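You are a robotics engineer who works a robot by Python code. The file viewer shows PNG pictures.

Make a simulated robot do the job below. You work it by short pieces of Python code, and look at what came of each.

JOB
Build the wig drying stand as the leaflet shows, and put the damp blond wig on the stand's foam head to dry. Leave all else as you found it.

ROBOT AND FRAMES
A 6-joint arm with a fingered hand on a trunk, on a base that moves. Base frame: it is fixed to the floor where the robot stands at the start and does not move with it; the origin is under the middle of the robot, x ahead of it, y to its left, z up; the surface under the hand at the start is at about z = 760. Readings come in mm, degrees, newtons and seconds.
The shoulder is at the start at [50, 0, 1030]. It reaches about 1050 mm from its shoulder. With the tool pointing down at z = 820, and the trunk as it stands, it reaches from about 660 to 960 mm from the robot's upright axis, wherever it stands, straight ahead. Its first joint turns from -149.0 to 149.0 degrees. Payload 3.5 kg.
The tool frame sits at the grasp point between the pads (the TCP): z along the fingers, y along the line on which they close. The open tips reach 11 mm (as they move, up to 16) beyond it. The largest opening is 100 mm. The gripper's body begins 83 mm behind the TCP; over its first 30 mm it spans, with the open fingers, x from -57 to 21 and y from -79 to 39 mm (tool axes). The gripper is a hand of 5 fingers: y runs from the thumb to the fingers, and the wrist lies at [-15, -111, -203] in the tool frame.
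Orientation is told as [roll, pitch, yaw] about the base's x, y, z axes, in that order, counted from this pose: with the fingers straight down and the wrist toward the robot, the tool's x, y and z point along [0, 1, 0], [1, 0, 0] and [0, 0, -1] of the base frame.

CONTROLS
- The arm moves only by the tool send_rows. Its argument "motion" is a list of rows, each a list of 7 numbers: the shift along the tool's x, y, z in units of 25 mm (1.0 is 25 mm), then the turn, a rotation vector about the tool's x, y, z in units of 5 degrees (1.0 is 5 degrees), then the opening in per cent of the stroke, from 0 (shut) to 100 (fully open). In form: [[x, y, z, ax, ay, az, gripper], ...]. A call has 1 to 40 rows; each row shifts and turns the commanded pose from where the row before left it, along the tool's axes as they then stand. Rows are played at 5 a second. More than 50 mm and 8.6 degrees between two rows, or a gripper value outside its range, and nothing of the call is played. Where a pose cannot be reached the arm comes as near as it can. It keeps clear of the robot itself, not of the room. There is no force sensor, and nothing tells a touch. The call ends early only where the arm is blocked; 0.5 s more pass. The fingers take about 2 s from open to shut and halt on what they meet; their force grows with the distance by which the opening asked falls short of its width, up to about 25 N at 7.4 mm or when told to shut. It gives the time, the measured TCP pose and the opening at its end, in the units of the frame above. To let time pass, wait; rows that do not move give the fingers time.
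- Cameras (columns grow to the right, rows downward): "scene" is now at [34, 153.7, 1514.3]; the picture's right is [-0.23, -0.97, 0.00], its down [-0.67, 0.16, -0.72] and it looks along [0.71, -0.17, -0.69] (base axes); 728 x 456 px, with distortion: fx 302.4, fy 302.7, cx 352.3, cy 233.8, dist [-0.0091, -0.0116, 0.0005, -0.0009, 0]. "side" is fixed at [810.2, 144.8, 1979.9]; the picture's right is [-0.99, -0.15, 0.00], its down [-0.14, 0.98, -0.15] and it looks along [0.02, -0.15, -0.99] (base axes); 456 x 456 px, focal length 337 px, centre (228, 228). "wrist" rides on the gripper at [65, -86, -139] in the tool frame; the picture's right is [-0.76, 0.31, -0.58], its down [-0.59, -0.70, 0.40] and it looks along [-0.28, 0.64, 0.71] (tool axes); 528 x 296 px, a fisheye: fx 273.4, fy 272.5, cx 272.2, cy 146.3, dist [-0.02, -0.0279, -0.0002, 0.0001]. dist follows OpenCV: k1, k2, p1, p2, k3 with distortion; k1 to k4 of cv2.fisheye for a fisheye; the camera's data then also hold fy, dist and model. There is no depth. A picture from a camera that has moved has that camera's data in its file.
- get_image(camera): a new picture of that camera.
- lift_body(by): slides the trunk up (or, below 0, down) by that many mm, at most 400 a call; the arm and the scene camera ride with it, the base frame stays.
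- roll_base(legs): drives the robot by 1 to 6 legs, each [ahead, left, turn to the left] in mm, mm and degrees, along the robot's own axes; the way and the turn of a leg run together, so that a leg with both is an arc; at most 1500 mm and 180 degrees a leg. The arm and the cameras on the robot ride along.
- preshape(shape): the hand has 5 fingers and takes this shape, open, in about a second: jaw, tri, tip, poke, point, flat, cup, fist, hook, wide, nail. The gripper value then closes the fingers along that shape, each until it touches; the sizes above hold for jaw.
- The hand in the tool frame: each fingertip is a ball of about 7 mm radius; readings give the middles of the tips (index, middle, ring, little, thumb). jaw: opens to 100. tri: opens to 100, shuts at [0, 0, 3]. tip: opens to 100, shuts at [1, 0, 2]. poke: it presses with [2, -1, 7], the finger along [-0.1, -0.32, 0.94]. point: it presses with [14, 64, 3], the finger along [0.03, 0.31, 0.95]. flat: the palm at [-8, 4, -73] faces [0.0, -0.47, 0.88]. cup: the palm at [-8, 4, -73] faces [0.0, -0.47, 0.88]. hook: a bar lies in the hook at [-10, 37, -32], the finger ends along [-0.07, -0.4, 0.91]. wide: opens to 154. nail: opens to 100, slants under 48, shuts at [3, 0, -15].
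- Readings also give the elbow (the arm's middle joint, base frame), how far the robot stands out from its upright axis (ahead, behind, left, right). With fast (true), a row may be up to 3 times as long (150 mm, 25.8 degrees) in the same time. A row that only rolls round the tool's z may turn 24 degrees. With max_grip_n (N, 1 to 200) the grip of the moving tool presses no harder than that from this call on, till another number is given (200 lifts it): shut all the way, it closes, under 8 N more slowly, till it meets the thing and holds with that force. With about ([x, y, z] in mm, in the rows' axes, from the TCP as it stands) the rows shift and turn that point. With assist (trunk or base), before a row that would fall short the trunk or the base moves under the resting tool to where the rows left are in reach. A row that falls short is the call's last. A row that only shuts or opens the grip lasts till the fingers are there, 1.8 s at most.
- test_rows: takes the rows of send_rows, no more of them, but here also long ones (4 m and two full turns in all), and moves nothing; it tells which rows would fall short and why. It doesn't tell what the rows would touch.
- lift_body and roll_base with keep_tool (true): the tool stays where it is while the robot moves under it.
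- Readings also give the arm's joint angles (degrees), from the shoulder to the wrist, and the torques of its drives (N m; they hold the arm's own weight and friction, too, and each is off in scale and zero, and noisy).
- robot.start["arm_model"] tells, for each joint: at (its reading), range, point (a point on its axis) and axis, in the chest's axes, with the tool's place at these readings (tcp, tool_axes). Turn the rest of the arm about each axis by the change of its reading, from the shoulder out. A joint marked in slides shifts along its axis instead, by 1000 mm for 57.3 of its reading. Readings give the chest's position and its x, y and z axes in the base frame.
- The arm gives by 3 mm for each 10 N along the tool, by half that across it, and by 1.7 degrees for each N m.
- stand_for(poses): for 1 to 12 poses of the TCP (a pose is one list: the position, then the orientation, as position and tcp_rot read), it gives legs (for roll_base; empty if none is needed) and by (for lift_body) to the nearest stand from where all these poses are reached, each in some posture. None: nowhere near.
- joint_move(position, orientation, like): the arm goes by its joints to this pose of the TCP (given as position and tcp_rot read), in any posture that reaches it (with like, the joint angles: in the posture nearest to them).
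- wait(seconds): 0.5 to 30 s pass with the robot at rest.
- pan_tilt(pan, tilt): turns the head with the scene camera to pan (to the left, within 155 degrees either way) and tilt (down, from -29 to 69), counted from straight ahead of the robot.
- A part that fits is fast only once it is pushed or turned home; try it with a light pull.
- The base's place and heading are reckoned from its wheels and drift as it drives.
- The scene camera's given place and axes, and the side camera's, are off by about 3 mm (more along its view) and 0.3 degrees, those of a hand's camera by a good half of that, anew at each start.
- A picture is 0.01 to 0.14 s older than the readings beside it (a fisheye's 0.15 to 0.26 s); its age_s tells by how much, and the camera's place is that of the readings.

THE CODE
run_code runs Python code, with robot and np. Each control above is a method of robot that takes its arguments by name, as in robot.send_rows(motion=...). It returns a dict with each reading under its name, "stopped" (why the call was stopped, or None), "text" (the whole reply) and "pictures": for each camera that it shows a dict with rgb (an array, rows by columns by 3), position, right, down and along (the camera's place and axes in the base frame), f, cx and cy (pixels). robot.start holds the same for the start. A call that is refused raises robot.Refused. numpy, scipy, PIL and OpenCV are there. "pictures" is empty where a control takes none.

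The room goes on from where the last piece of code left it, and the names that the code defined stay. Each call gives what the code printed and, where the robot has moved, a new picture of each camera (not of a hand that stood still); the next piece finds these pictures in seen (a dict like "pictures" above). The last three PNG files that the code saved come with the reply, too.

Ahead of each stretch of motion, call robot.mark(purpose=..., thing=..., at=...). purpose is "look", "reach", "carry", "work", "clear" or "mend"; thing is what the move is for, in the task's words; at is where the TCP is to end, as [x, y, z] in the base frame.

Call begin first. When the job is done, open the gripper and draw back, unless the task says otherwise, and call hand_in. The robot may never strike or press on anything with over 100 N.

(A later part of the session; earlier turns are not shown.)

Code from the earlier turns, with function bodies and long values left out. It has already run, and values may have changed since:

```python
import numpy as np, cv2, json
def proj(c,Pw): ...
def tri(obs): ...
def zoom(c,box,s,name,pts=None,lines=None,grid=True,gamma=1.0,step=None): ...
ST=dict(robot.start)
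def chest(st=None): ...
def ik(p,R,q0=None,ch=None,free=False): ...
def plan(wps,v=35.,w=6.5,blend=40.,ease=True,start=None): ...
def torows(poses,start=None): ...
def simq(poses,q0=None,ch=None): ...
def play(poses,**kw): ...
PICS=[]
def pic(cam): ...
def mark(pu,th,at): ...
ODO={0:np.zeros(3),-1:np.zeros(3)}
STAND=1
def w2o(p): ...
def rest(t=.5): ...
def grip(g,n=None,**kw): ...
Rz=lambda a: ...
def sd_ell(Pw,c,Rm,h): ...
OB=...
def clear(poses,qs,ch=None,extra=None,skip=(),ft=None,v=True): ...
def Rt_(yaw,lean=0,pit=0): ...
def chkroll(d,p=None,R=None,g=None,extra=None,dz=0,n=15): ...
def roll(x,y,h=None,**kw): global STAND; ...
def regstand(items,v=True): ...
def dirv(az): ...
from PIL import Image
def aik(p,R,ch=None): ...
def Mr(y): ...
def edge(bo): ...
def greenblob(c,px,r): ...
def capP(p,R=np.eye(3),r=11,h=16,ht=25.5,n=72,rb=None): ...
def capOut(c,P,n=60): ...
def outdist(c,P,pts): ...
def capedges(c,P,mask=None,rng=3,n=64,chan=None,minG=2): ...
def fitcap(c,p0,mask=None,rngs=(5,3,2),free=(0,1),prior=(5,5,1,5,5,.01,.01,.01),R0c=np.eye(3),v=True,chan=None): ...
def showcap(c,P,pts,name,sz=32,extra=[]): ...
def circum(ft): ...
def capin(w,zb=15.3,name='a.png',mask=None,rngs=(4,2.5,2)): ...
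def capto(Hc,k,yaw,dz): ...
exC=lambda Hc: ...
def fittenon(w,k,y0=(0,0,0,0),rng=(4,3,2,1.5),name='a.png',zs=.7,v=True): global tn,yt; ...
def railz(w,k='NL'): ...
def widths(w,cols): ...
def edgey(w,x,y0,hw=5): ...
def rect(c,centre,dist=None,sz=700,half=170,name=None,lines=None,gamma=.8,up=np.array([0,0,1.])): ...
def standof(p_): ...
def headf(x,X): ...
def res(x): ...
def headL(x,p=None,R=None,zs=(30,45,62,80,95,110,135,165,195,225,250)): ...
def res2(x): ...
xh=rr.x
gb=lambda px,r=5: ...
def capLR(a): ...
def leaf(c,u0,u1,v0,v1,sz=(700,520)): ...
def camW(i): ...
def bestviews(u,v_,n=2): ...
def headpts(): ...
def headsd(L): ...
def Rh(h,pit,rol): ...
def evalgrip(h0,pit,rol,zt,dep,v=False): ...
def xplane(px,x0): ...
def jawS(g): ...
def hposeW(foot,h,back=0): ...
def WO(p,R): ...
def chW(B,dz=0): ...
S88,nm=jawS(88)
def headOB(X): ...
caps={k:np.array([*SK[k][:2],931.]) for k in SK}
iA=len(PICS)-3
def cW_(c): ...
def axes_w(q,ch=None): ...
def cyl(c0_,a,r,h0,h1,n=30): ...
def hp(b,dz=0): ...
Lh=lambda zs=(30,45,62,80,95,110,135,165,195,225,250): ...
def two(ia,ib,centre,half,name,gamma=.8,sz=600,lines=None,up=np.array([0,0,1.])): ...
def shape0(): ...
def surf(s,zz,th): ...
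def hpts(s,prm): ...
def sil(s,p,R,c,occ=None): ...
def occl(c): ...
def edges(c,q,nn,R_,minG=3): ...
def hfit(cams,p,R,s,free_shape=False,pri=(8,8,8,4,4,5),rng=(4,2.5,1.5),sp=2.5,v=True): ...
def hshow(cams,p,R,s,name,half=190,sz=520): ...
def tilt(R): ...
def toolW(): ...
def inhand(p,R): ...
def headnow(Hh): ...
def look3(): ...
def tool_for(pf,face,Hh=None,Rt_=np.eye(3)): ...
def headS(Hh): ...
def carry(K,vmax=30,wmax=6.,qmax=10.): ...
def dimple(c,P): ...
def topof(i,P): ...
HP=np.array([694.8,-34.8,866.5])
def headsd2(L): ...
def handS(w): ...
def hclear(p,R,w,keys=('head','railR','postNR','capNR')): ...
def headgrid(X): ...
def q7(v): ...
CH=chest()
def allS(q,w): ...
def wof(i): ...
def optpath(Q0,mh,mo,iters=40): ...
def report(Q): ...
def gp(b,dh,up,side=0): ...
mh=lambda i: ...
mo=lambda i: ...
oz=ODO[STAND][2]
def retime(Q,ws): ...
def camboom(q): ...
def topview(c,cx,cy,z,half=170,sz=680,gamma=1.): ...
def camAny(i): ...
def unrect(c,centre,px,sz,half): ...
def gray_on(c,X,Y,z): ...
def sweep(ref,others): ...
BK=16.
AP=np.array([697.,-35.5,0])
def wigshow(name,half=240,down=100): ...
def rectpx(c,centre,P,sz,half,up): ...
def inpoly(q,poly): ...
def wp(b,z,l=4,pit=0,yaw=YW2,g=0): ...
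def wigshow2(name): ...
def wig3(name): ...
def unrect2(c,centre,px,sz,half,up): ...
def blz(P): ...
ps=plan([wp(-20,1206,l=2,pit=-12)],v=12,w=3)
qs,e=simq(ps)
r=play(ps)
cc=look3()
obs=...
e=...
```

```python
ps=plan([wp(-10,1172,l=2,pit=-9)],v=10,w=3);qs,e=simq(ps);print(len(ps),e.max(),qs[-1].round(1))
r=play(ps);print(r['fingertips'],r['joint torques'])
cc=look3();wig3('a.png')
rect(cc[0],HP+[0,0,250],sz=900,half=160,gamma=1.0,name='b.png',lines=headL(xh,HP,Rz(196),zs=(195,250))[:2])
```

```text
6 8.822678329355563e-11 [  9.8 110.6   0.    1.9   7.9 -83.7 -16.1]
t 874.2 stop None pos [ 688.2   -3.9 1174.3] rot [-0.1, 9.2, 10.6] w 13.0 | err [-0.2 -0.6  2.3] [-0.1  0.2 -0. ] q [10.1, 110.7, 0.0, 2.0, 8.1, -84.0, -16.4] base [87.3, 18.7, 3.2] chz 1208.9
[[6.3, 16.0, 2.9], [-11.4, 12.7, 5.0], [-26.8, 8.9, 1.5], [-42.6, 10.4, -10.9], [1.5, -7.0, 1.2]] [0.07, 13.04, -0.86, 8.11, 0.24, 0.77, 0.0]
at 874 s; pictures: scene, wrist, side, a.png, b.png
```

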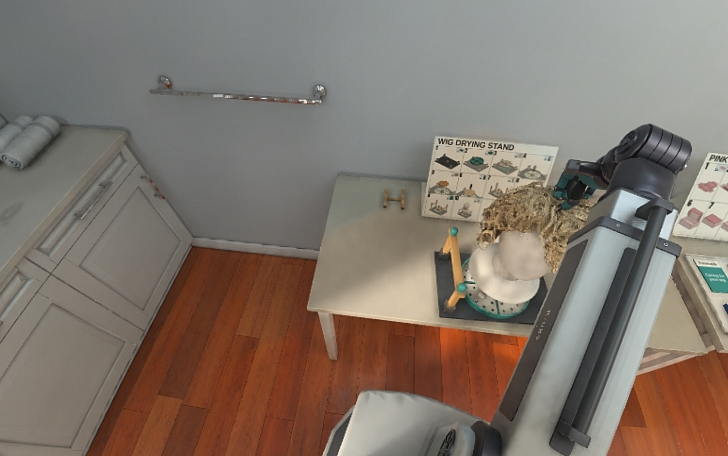

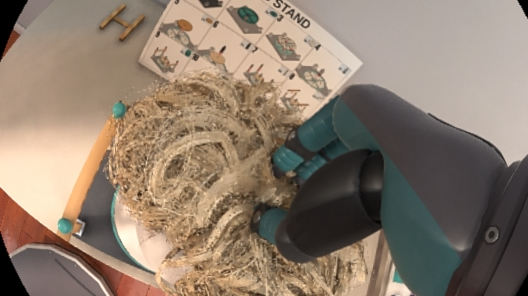

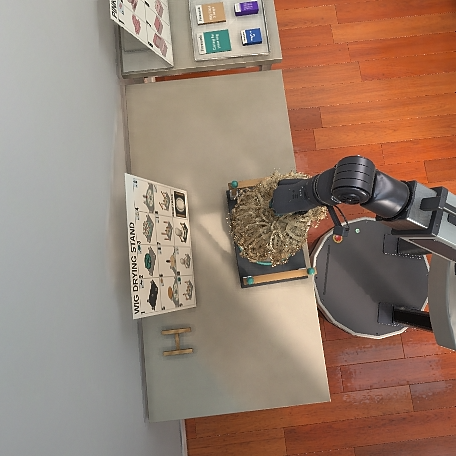

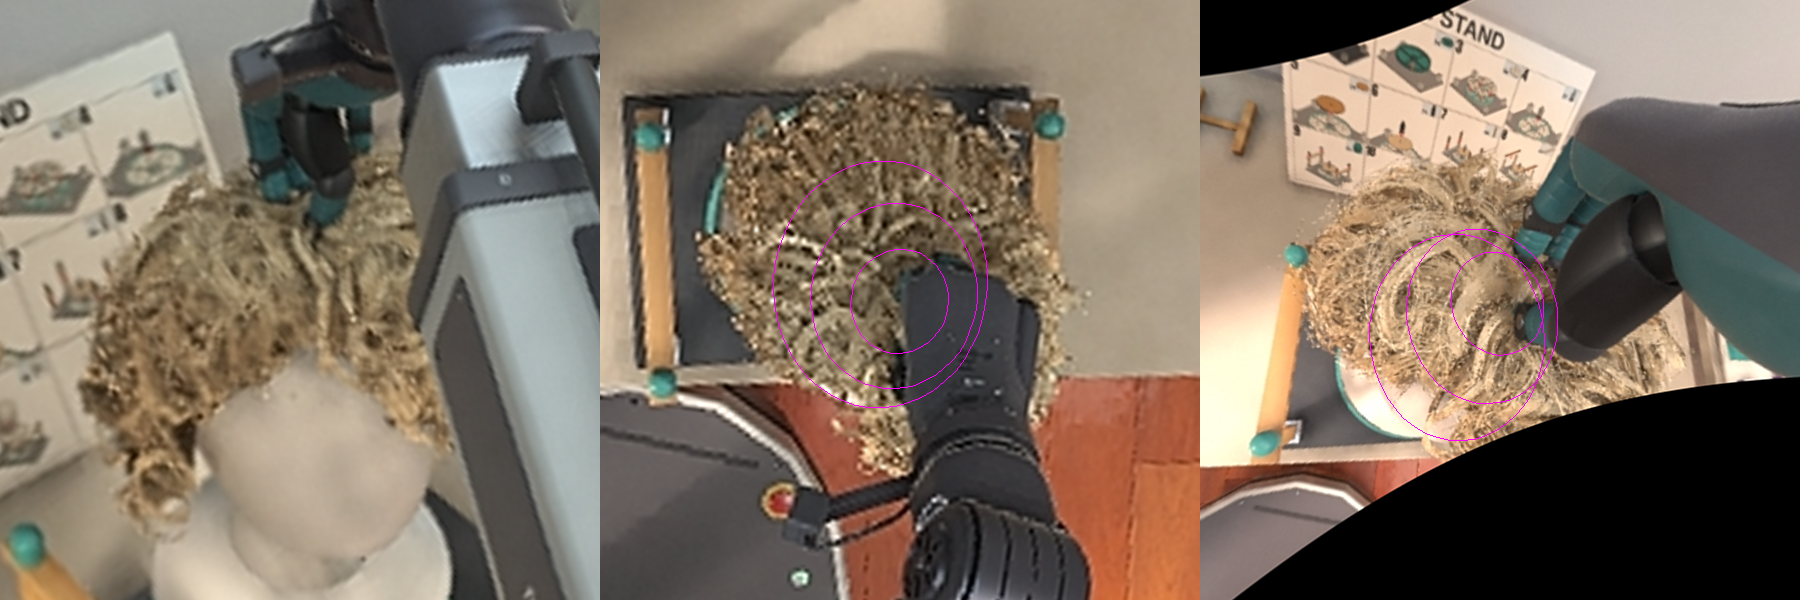

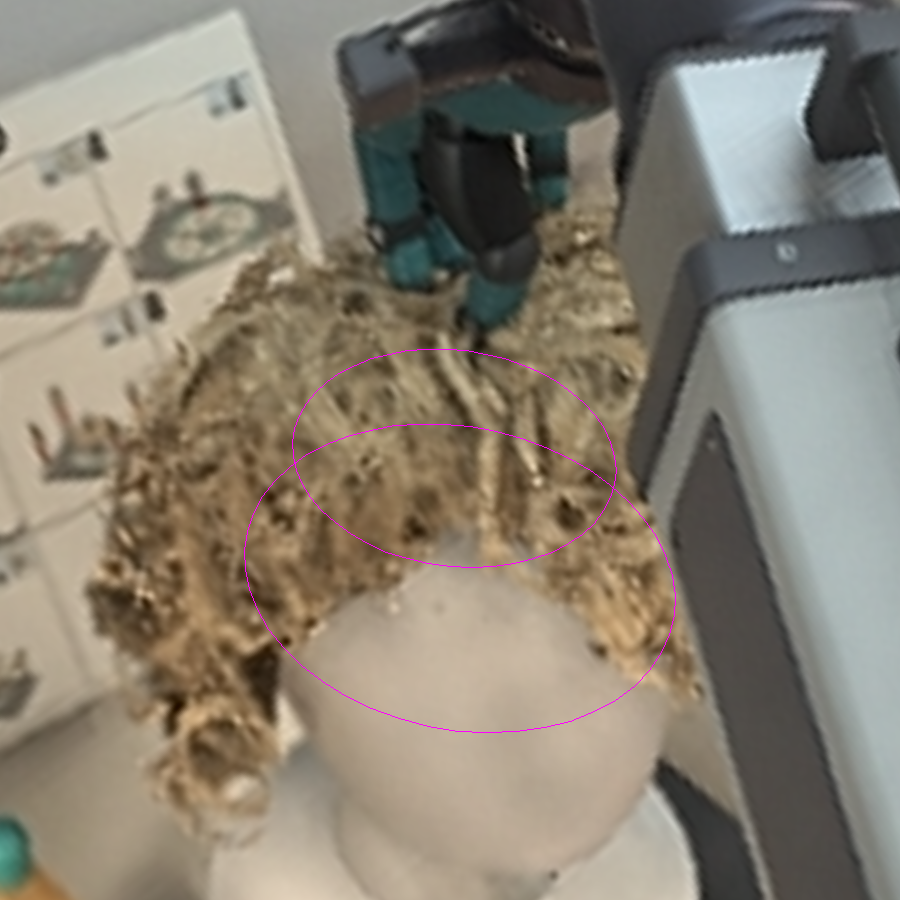

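```python
mark('clear','wig',wp(-10,1300)[0])
r=grip(44)
cc=look3();wig3('a.png')
rect(cc[0],HP+[0,0,250],sz=900,half=160,gamma=1.0,name='b.png',lines=headL(xh,HP,Rz(196),zs=(195,250))[:2])
```

```text
t 875.3 stop None pos [ 688.1   -3.8 1174.3] rot [-0.1, 9.2, 10.6] w 69.5 | err [-0.3 -0.5  2.3] [-0.1  0.2 -0. ] q [10.1, 110.7, 0.0, 2.0, 8.1, -84.0, -16.4] base [87.3, 18.7, 3.2] chz 1208.9
tips [[6.4, 41.6, 3.5], [-10.7, 40.7, 3.7], [-27.7, 42.1, 0.2], [-42.8, 42.6, -15.0], [0.1, -41.9, 2.5]]
at 875 s; pictures: scene, wrist, side, a.png, b.png
```

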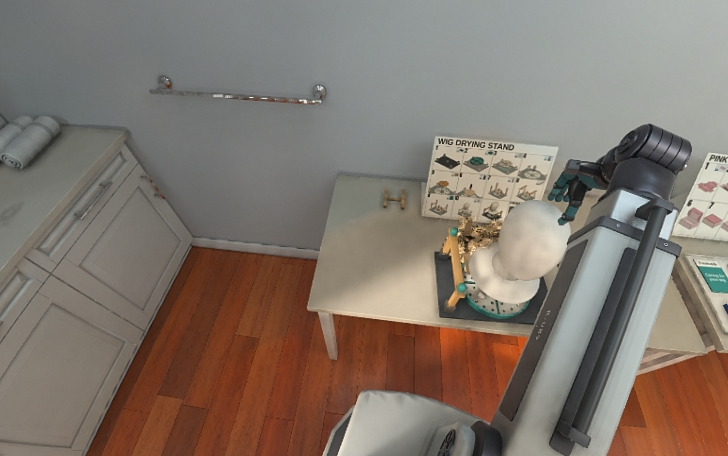

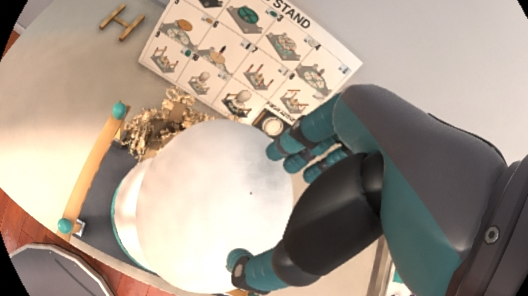

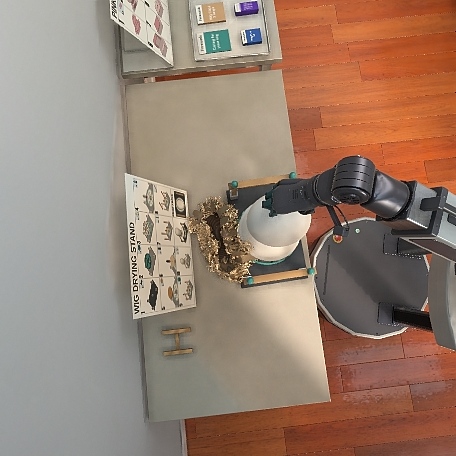

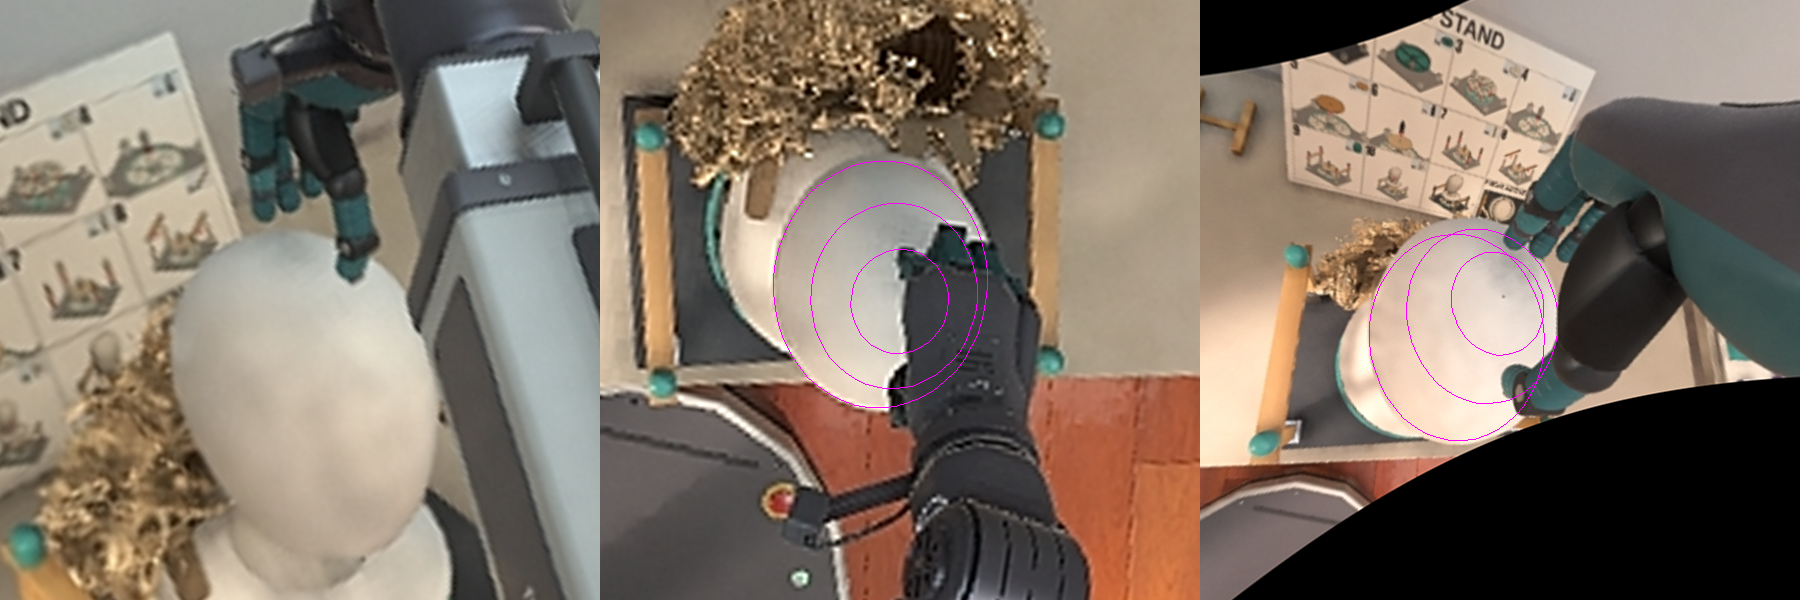

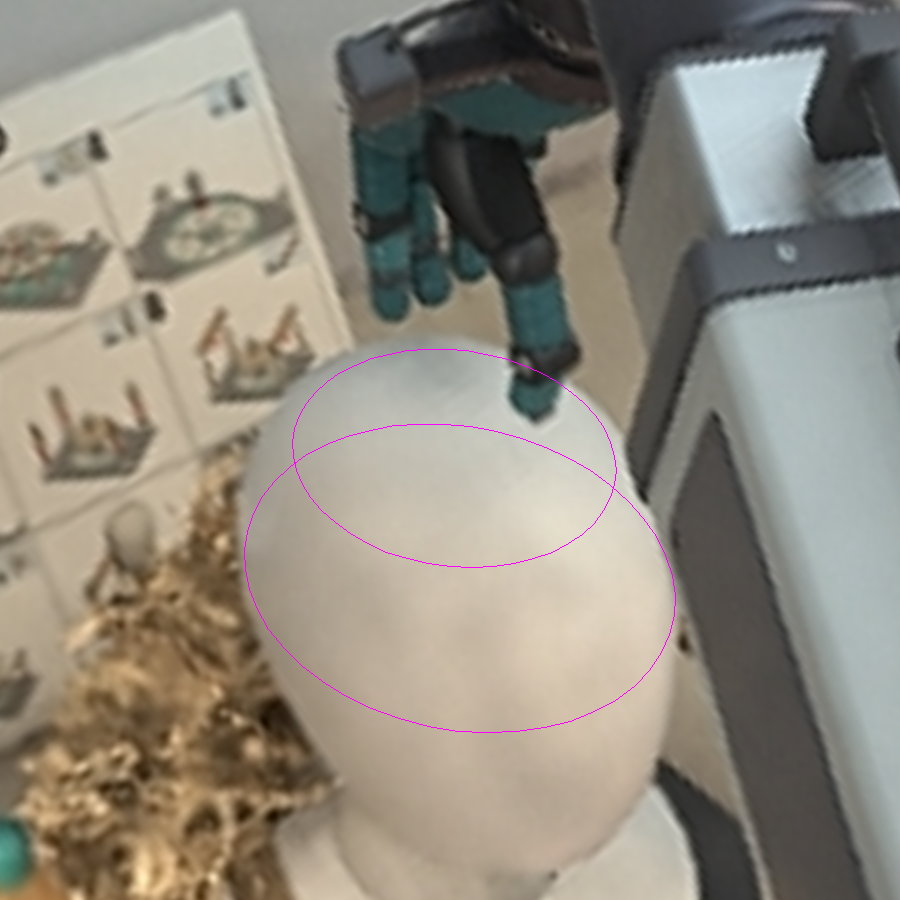

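```python
r=rest(1.5)
cc=look3();iF=len(PICS)-3
topview(cc[1],870,10,820,220,sz=1000,gamma=.7).save('a.png')
rect(cc[0],np.array([850,10,830.]),sz=900,half=200,name='b.png',gamma=.8)
rect(cc[2],np.array([850,10,830.]),sz=900,half=200,name='c.png',gamma=.8,up=dirv(16))
```

```text
t 877.9 stop None pos [ 688.1   -3.8 1174.3] rot [-0.1, 9.2, 10.6] w 69.7 | err [-0.3 -0.5  2.3] [-0.1  0.2 -0. ] q [10.1, 110.7, 0.0, 2.0, 8.1, -84.0, -16.4] base [87.3, 18.7, 3.2] chz 1208.9
at 878 s; pictures: scene, wrist, side, a.png, b.png, c.png
```

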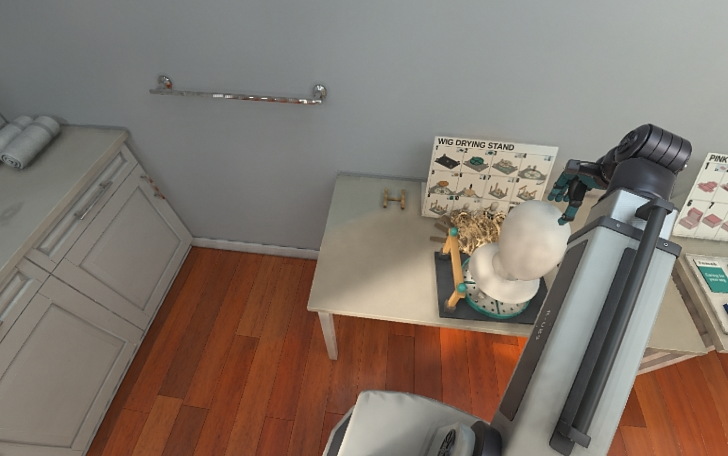

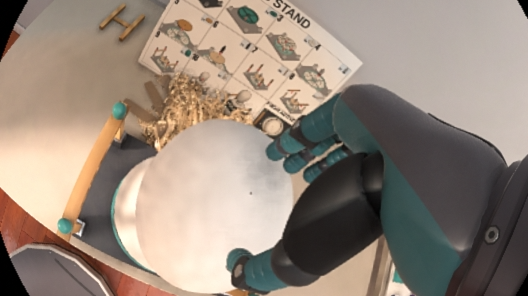

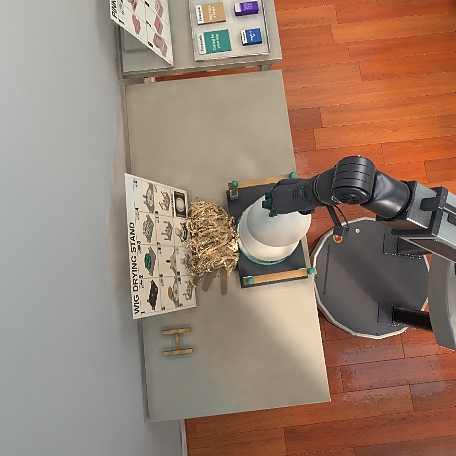

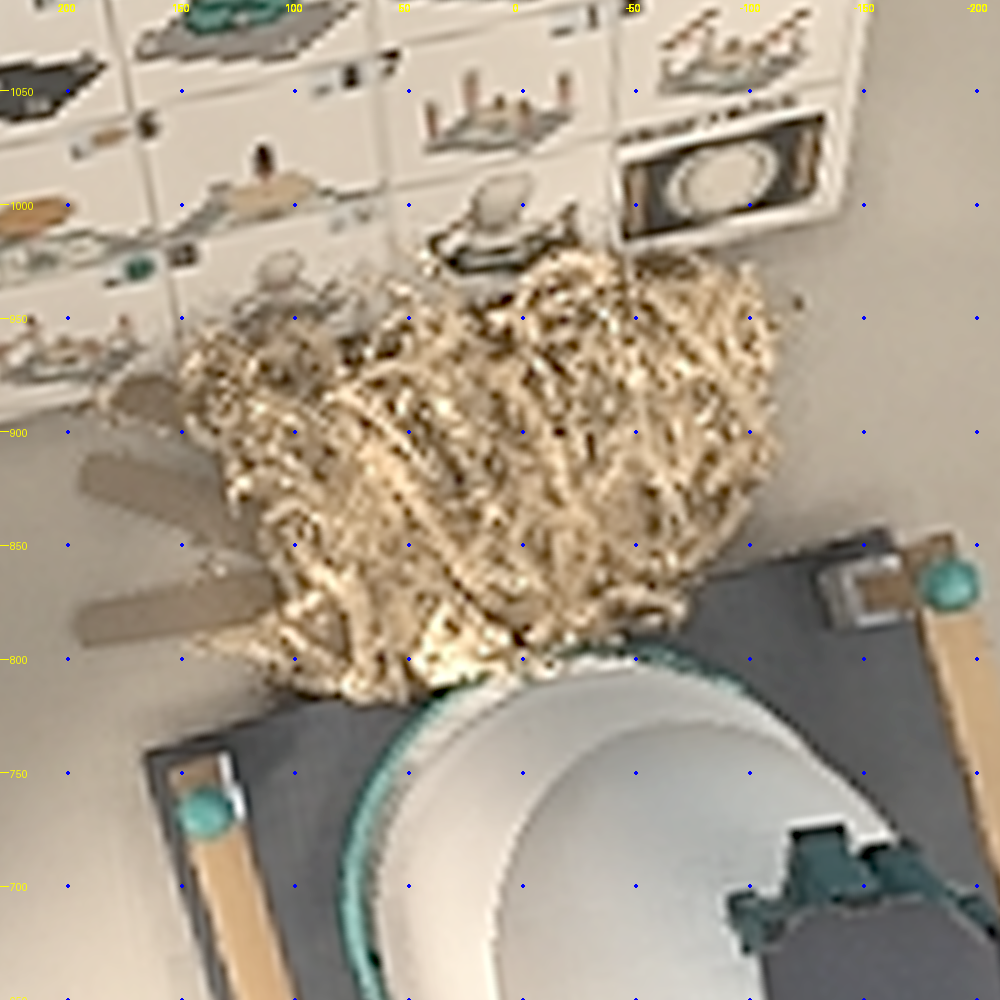

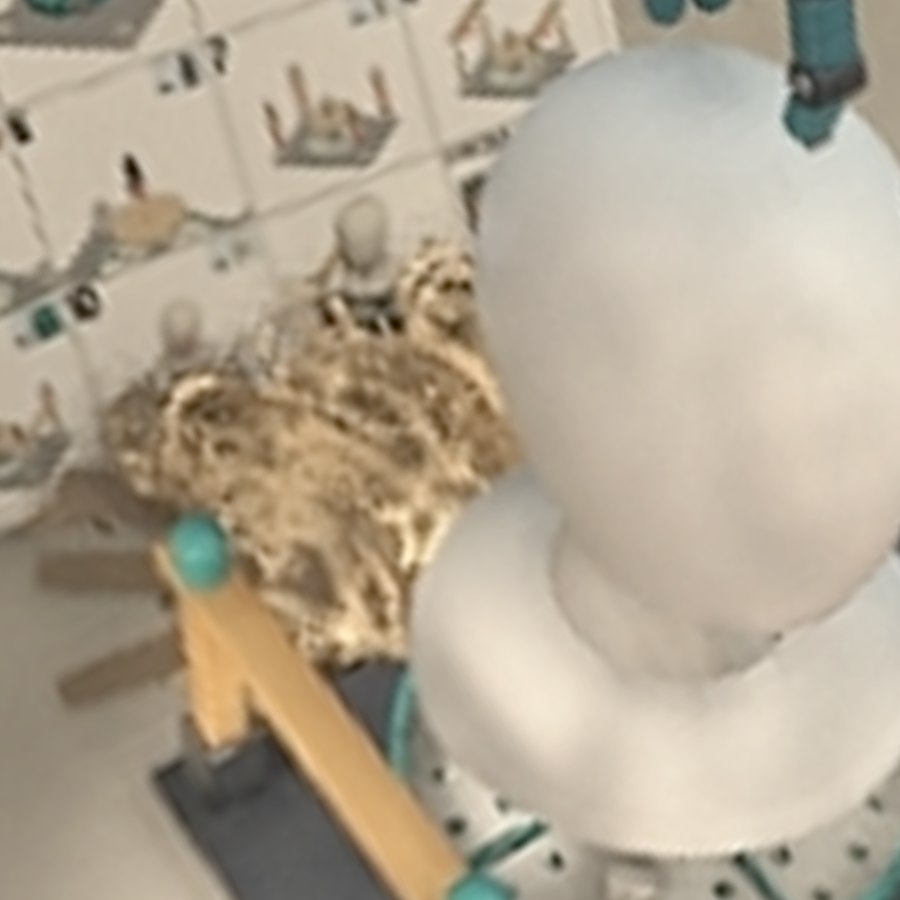

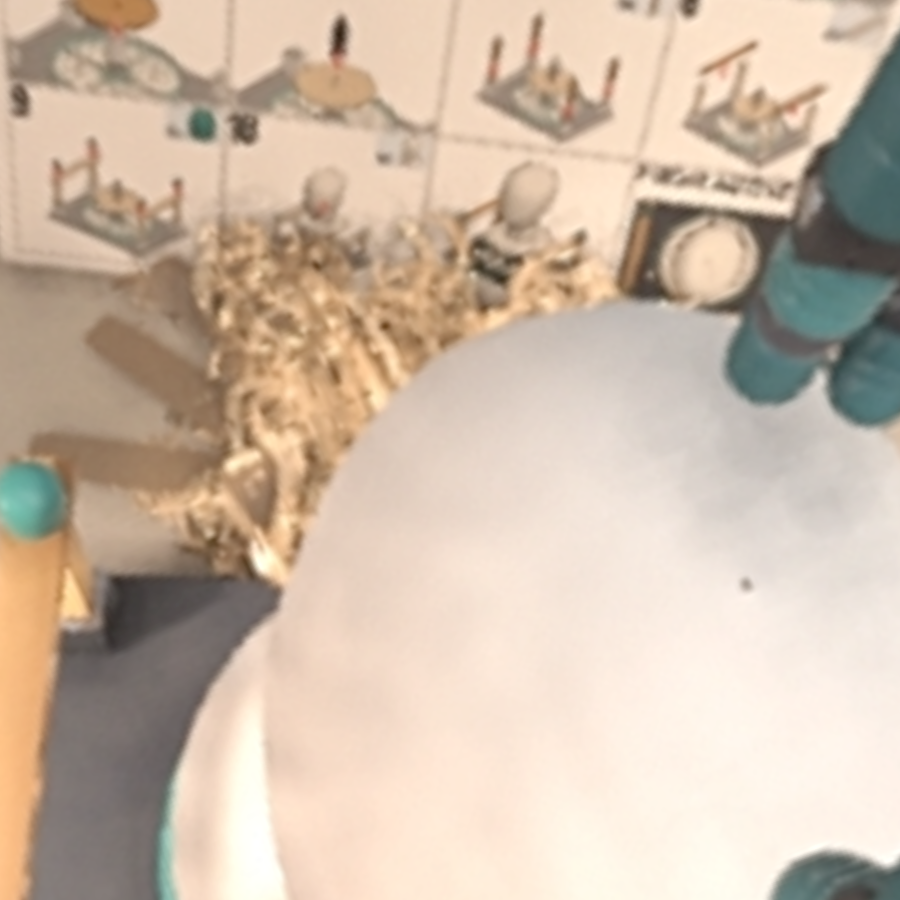

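```python
topview(cW_(PICS[iF-2]),850,10,860,200,sz=1000,gamma=.55).save('a.png')
W=Image.new('RGB',(1600,800))
W.paste(rect(cW_(PICS[iF-3]),np.array([830,30,880.]),sz=800,half=150,gamma=.8),(0,0));W.paste(rect(cW_(PICS[iF-1]),np.array([830,30,880.]),sz=800,half=150,gamma=.8,up=dirv(16)),(800,0));W.save('b.png')
a=PICS[iA+1]['rgb'].astype(int);b=PICS[iF+1]['rgb'].astype(int)
Image.fromarray(np.clip(128+(b-a*b.mean()/a.mean())*2,0,255).astype(np.uint8)[50:430,100:350]).resize((750,1140),Image.BICUBIC).save('c.png')
```

```text
at 878 s; pictures: a.png, b.png, c.png
```

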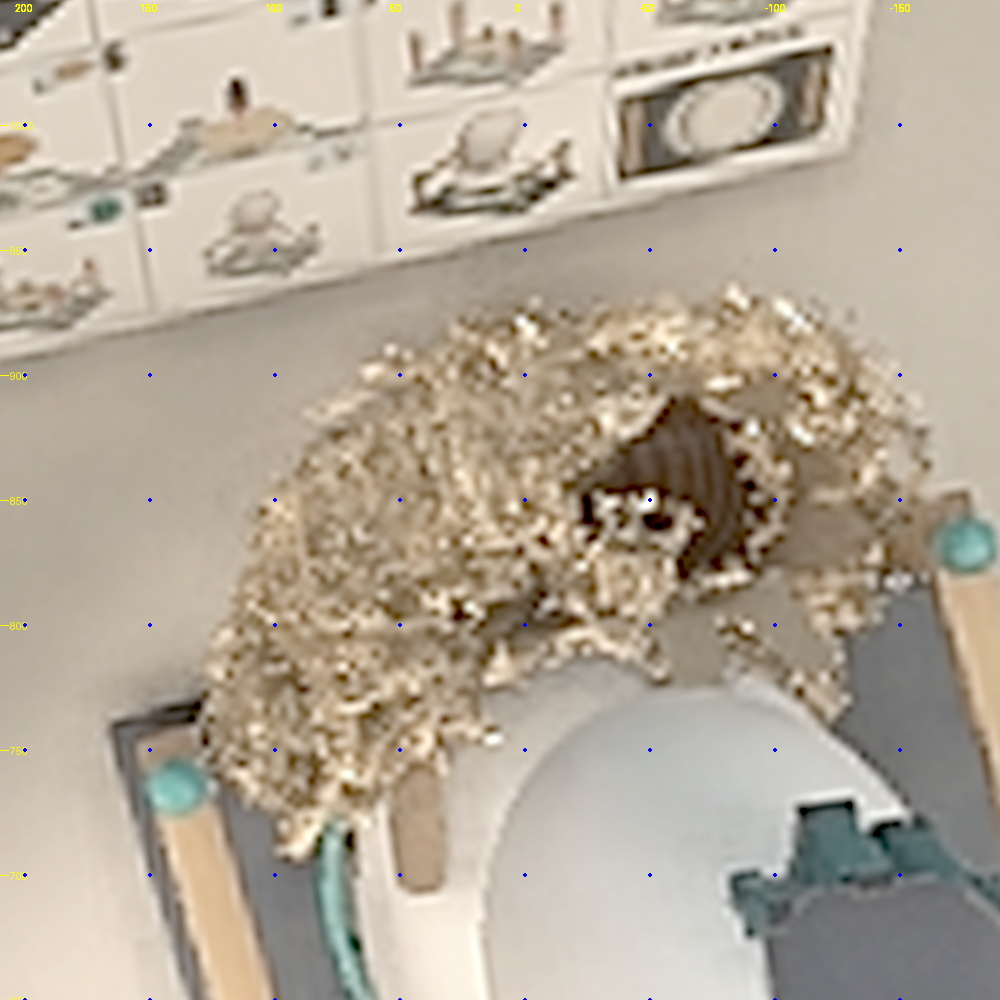

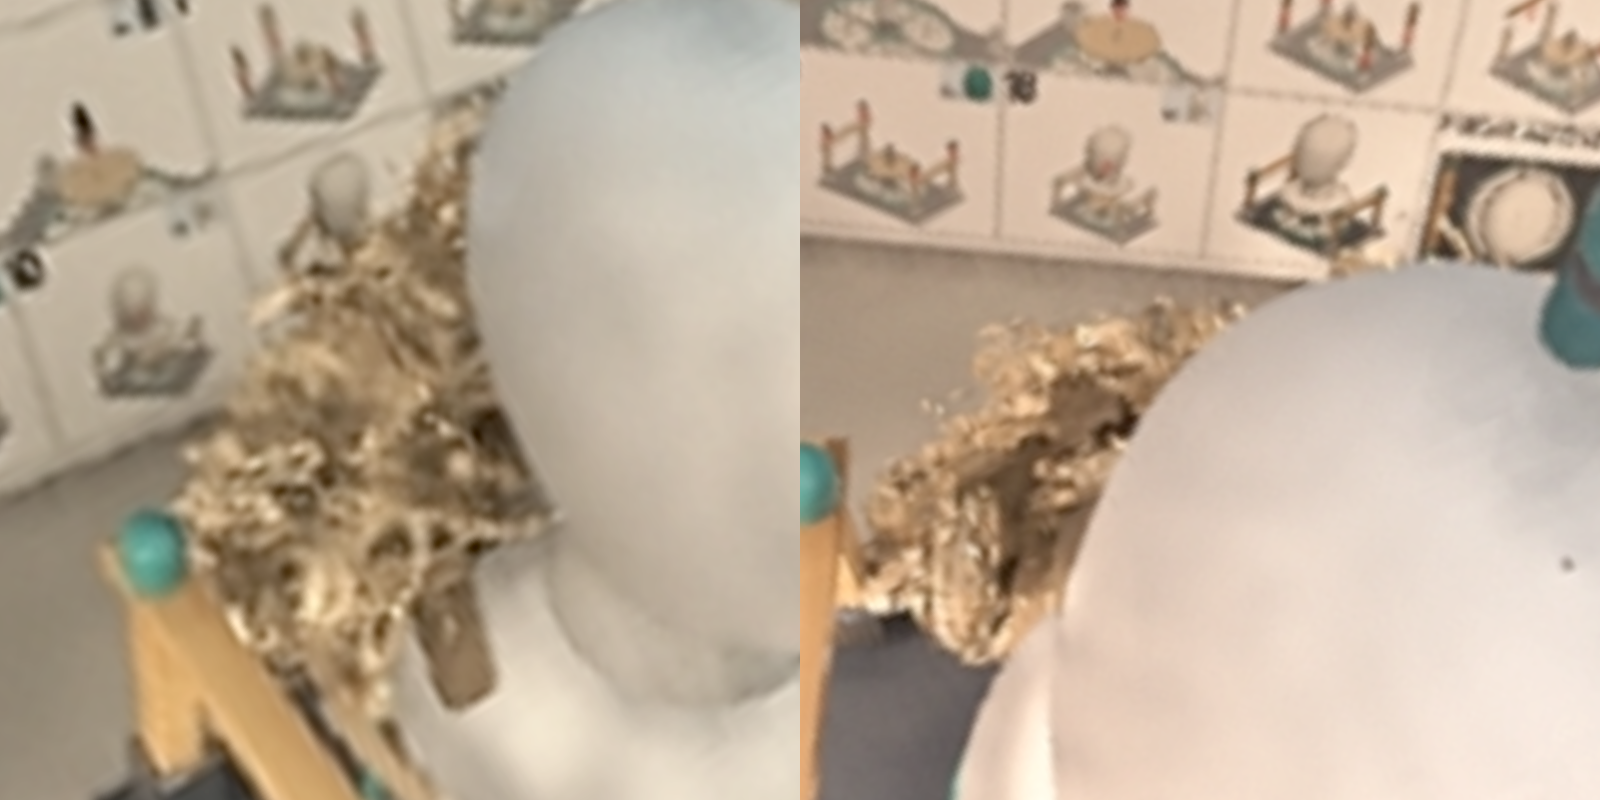

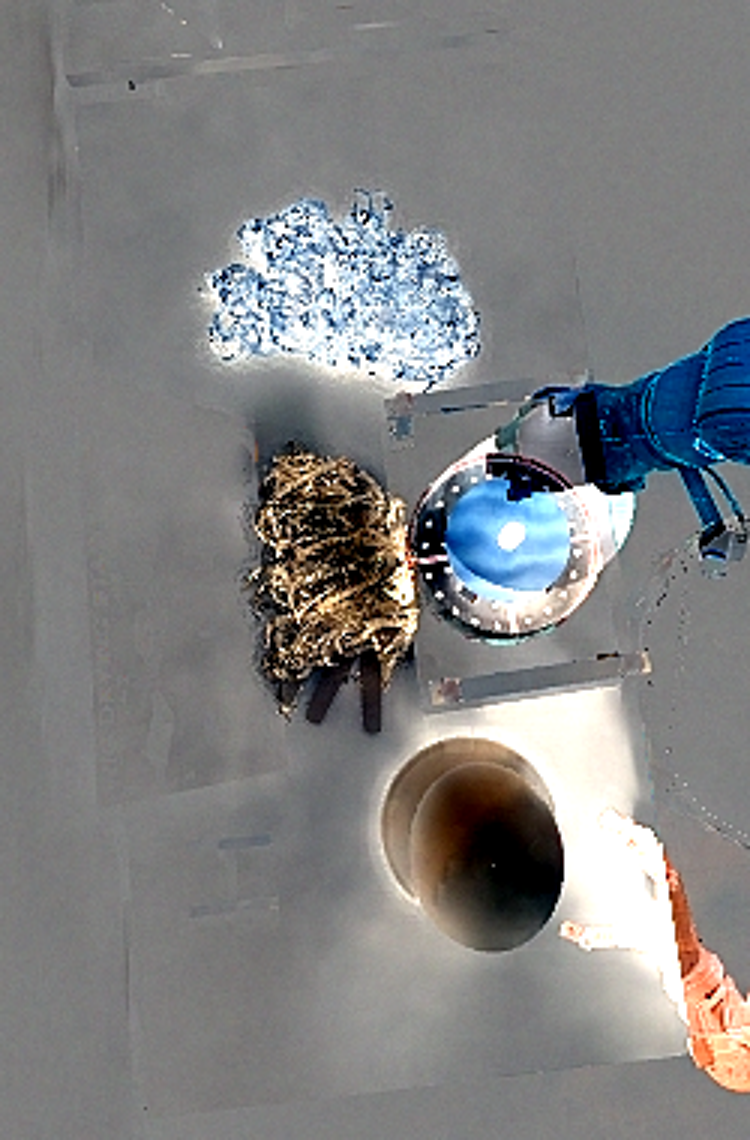

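```python
OB['wig']=lambda X:sd_ell(X,np.array([880.,5,761]),Rz(0),np.array([90,125,85.]))
KEYS2=['head','railL','postFL','capFL','capFR','railR','leaflet']
def evalp(P,yaw,dB,lean=0,pit=0,w=80):
    global CH
    c_,Rc_=chest();ch=(c_+np.r_[dB,0],Rc_);p=w2o(np.array(P,float));R=Rt_(yaw-oz,lean,pit);s_=aik(p,R,ch);q,m=s_[1] if s_[1][0][5]<0 else s_[0]
    CH0=CH;CH=ch;_,_,X,r_=allS(q,w);cb=camboom(q);CH=CH0;nn=nm+['bm']*5;D={k:OB[k](X)-r_ for k in KEYS2}
    return q.round().astype(int).tolist(),round(m),cb,{k:(round(d.min()),nn[d.argmin()]) for k,d in D.items() if d.min()<45}
bxy=np.array(ST['robot x, y, heading'][:2])
for dB in ((0,0),(0,100),(0,160),(-20,220)):
    print(dB,'edge',round(edge(bxy+dB)))
    for nme,P,yaw in (('pick',(855,0,815),-90),('pick',(855,0,815),-80),('up',(860,0,1290),-85),('over',(705,-33,1280),-74),('on',(700,-35,1155),-74)):print('   ',nme,yaw,evalp(P,yaw,np.array(dB,float)))
```

```text
(0, 0) edge 431
    pick -90 ([-7, 75, 0, 14, -37, -82, 105], 33, 170, {'head': (-9, 'bm')})
    pick -80 ([-7, 74, 0, 13, -38, -76, 97], 36, 172, {'head': (-11, 'bm')})
    up -85 ([-7, 112, 0, 16, -39, -109, 78], 6, 152, {})
    over -74 ([-5, 118, 0, 6, -38, -105, 65], 10, 150, {})
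    on -74 ([-5, 106, 0, 3, -36, -96, 72], 19, 158, {'head': (14, 't1')})
(0, 100) edge 399
    pick -90 ([1, 75, 0, 14, -38, -77, 99], 37, 172, {'head': (3, 'l0.25')})
    pick -80 ([1, 74, 0, 13, -39, -71, 91], 36, 173, {'head': (9, 'l0.25')})
    up -85 ([1, 112, 0, 15, -38, -104, 71], 11, 154, {})
    over -74 ([6, 118, 0, 6, -35, -100, 56], 15, 150, {})
    on -74 ([6, 106, 0, 3, -34, -90, 63], 25, 158, {'head': (14, 't1')})
(0, 160) edge 381
    pick -90 ([6, 75, 0, 14, -39, -74, 95], 37, 173, {'head': (3, 'l0.25')})
    pick -80 ([6, 74, 0, 13, -39, -68, 87], 36, 173, {'head': (9, 'l0.25'), 'capFL': (45, 'bm')})
    up -85 ([6, 112, 0, 15, -37, -101, 68], 14, 154, {})
    over -74 ([12, 118, 0, 6, -32, -97, 52], 18, 150, {})
    on -74 ([13, 106, 0, 3, -32, -86, 57], 29, 158, {'head': (14, 't1')})
(-20, 220) edge 381
    pick -90 ([10, 75, 0, 15, -39, -72, 91], 37, 173, {'head': (3, 'l0.25'), 'capFL': (45, 'bm')})
    pick -80 ([11, 75, 0, 14, -38, -65, 82], 37, 173, {'head': (9, 'l0.25'), 'capFL': (43, 'bm')})
    up -85 ([11, 112, 0, 17, -36, -98, 65], 17, 155, {})
    over -74 ([18, 116, 0, 8, -30, -93, 48], 22, 150, {})
    on -74 ([18, 105, 0, 5, -30, -83, 53], 32, 157, {'head': (14, 't1')})
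at 878 s; pictures: none, as the robot has not moved
```

```python
dB=np.array([-8,135.]);Rk=Rt_(-88-oz)
pre=w2o(np.array([880,0,1075.]));pre0=pre-np.r_[dB,0]
q0=np.array(ST['joint angles']);qa=ik(w2o(np.array([770,-60,1225.])),Rt_(-30-oz,0,-4),q0)[0];qb=aik(pre0,Rk)[1][0]
print(qa.round(),qb.round())
ps=plan([(w2o(np.array([790,-70,1235.])),Rt_(-38-oz,0,-3),50),(pre0,Rk,52)],v=40,w=8,blend=80);qs,e=simq(ps);print(len(ps),e.max());clear([(p,R,80) for p,R,g in ps],qs)
print([round(float((OB['head'](allS(q,80)[2])-allS(q,80)[3]).min())) for q in qs])
chkroll(dB,pre0,Rk,80)
t=robot.test_rows(motion=torows(ps));print(t['text'][:60])
```

```text
[  5. 113.   0.   6. -13. -82.  23.] [  4.  95.   0.  14. -37. -91.  82.]
14 4.048419764183228e-11
clear {'head': (25, 0, 12)}
[26, 41, 50, 57, 67, 72, 73, 70, 61, 57, 62, 70, 56, 49]
roll clear {'head': (48, np.float64(0.0), 24)}
every row is in reach
fingertips at the last pose, as now be
at 878 s; pictures: scene, wrist, side
```

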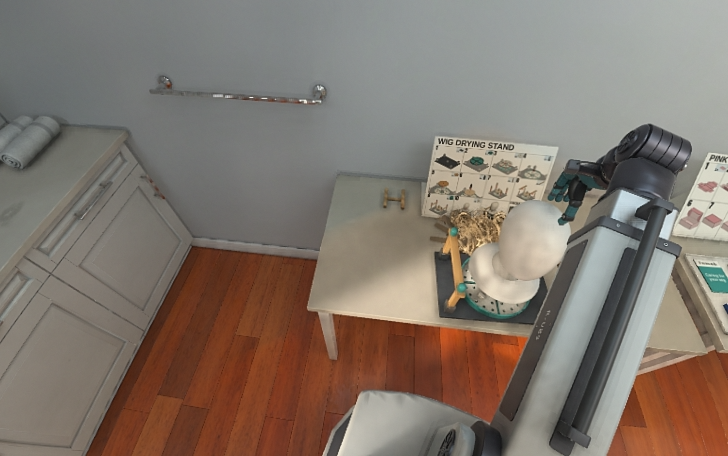

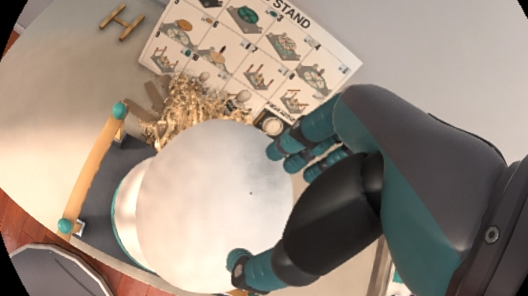

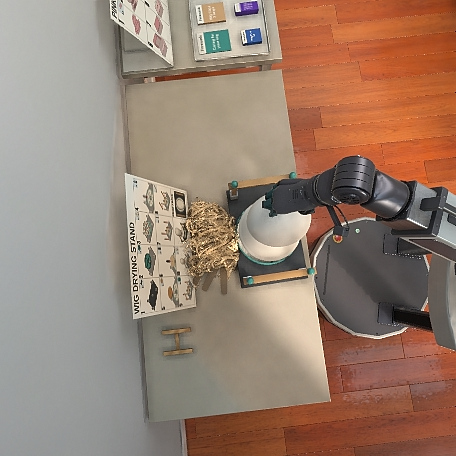

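```python
mark('mend','wig',w2o(np.array([862,0,820.])))
r=play(ps)
cc=look3();ccA=cc
r=roll(bxy[0]+dB[0],bxy[1]+dB[1]);print(STAND)
c=pic('scene');cs=pic('side');cw=pic('wrist');iR=len(PICS)-3
cW=cW_(c)
for k,P in caps.items():print(k,proj(cW,[P])[0].round(1))
zoom(cW,(440,170,728,370),4,'a.png',pts=list(caps.values()))
```

```text
t 881.1 stop None pos [ 885.5  -93.1 1073.9] rot [0.0, -0.2, -84.3] w 79.2 | err [-1.3 -3.4 -1.1] [-0.2 -0.   0. ] q [4.0, 95.3, 0.0, 14.1, -36.9, -90.4, 81.8] base [87.3, 18.7, 3.2] chz 1208.9
t 882.8 stop None pos [ 877.7   42.7 1075.4] rot [0.0, -0.2, -84.0] w 79.2 | err [0. 0. 0.] [0. 0. 0.] q [3.9, 95.4, 0.0, 14.1, -36.9, -90.5, 81.7] base [79.5, 154.0, 3.4] chz 1208.1
cmd [ 877.    42.1 1074. ] [ -0.   -0.1 -84. ] shift [-0.7 -0.6 -1.4] meas-cmd [0.7 0.6 1.4] [-0.1 -0.  -0. ]
9
FL [499.  244.3]
FR [604.1 252.2]
NL [512.9 304.4]
NR [631.6 313.4]
at 883 s; pictures: scene, wrist, side, a.png
```

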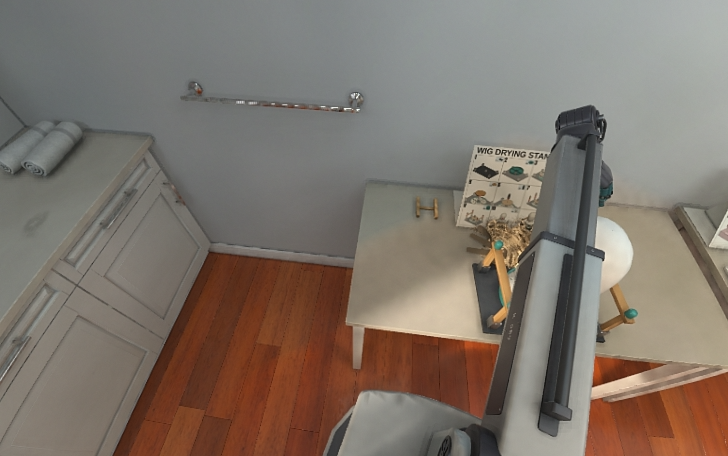

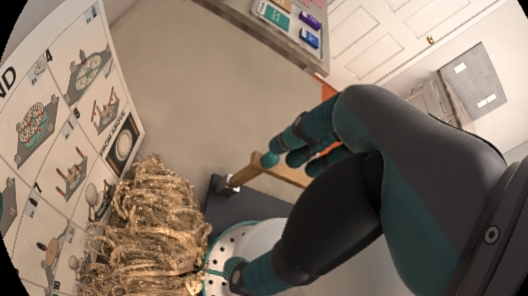

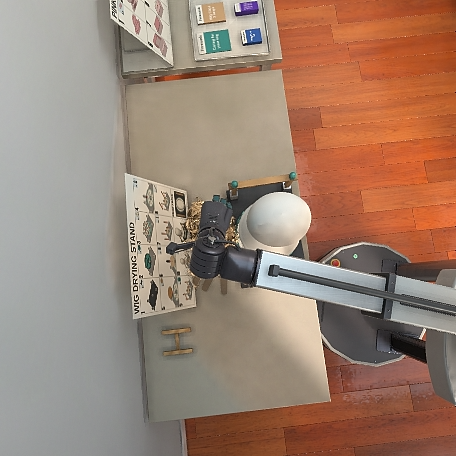

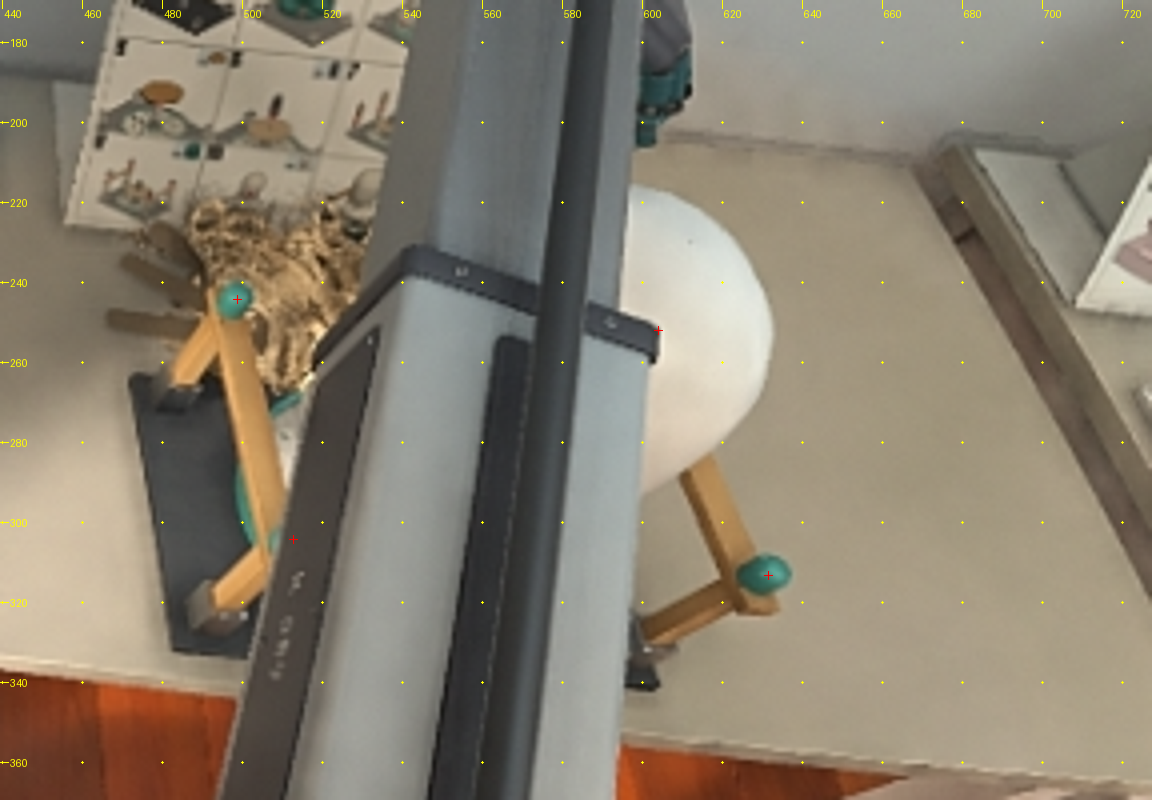

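```python
items=[(c,caps[k],greenblob(c,proj(cW,[caps[k]])[0]+[-.8,0],7)) for k in ('FL','NR')]
ODO[STAND]=regstand(items);oz=ODO[STAND][2];CH=chest()
ccB=[cW_(x) for x in (c,cs,cw)]
W=Image.new('RGB',(1600,800))
for k,c_ in enumerate((ccA[2],ccB[2])):W.paste(topview(c_,880,10,825,160,sz=800,gamma=1.1),(800*k,0))
W.save('a.png');Image.fromarray(ccA[2]['rgb']).resize((1320,740),Image.BICUBIC).save('b.png')
print(ccA[2]['position'],ccB[2]['position'])
```

```text
odo [-0.96, -35.08, -4.02] [ 0.2  0.1 -0.2 -0. ]
[ 940.9  -52.3 1209.4] [ 941.3   82.4 1211.3]
at 883 s; pictures: a.png, b.png
```

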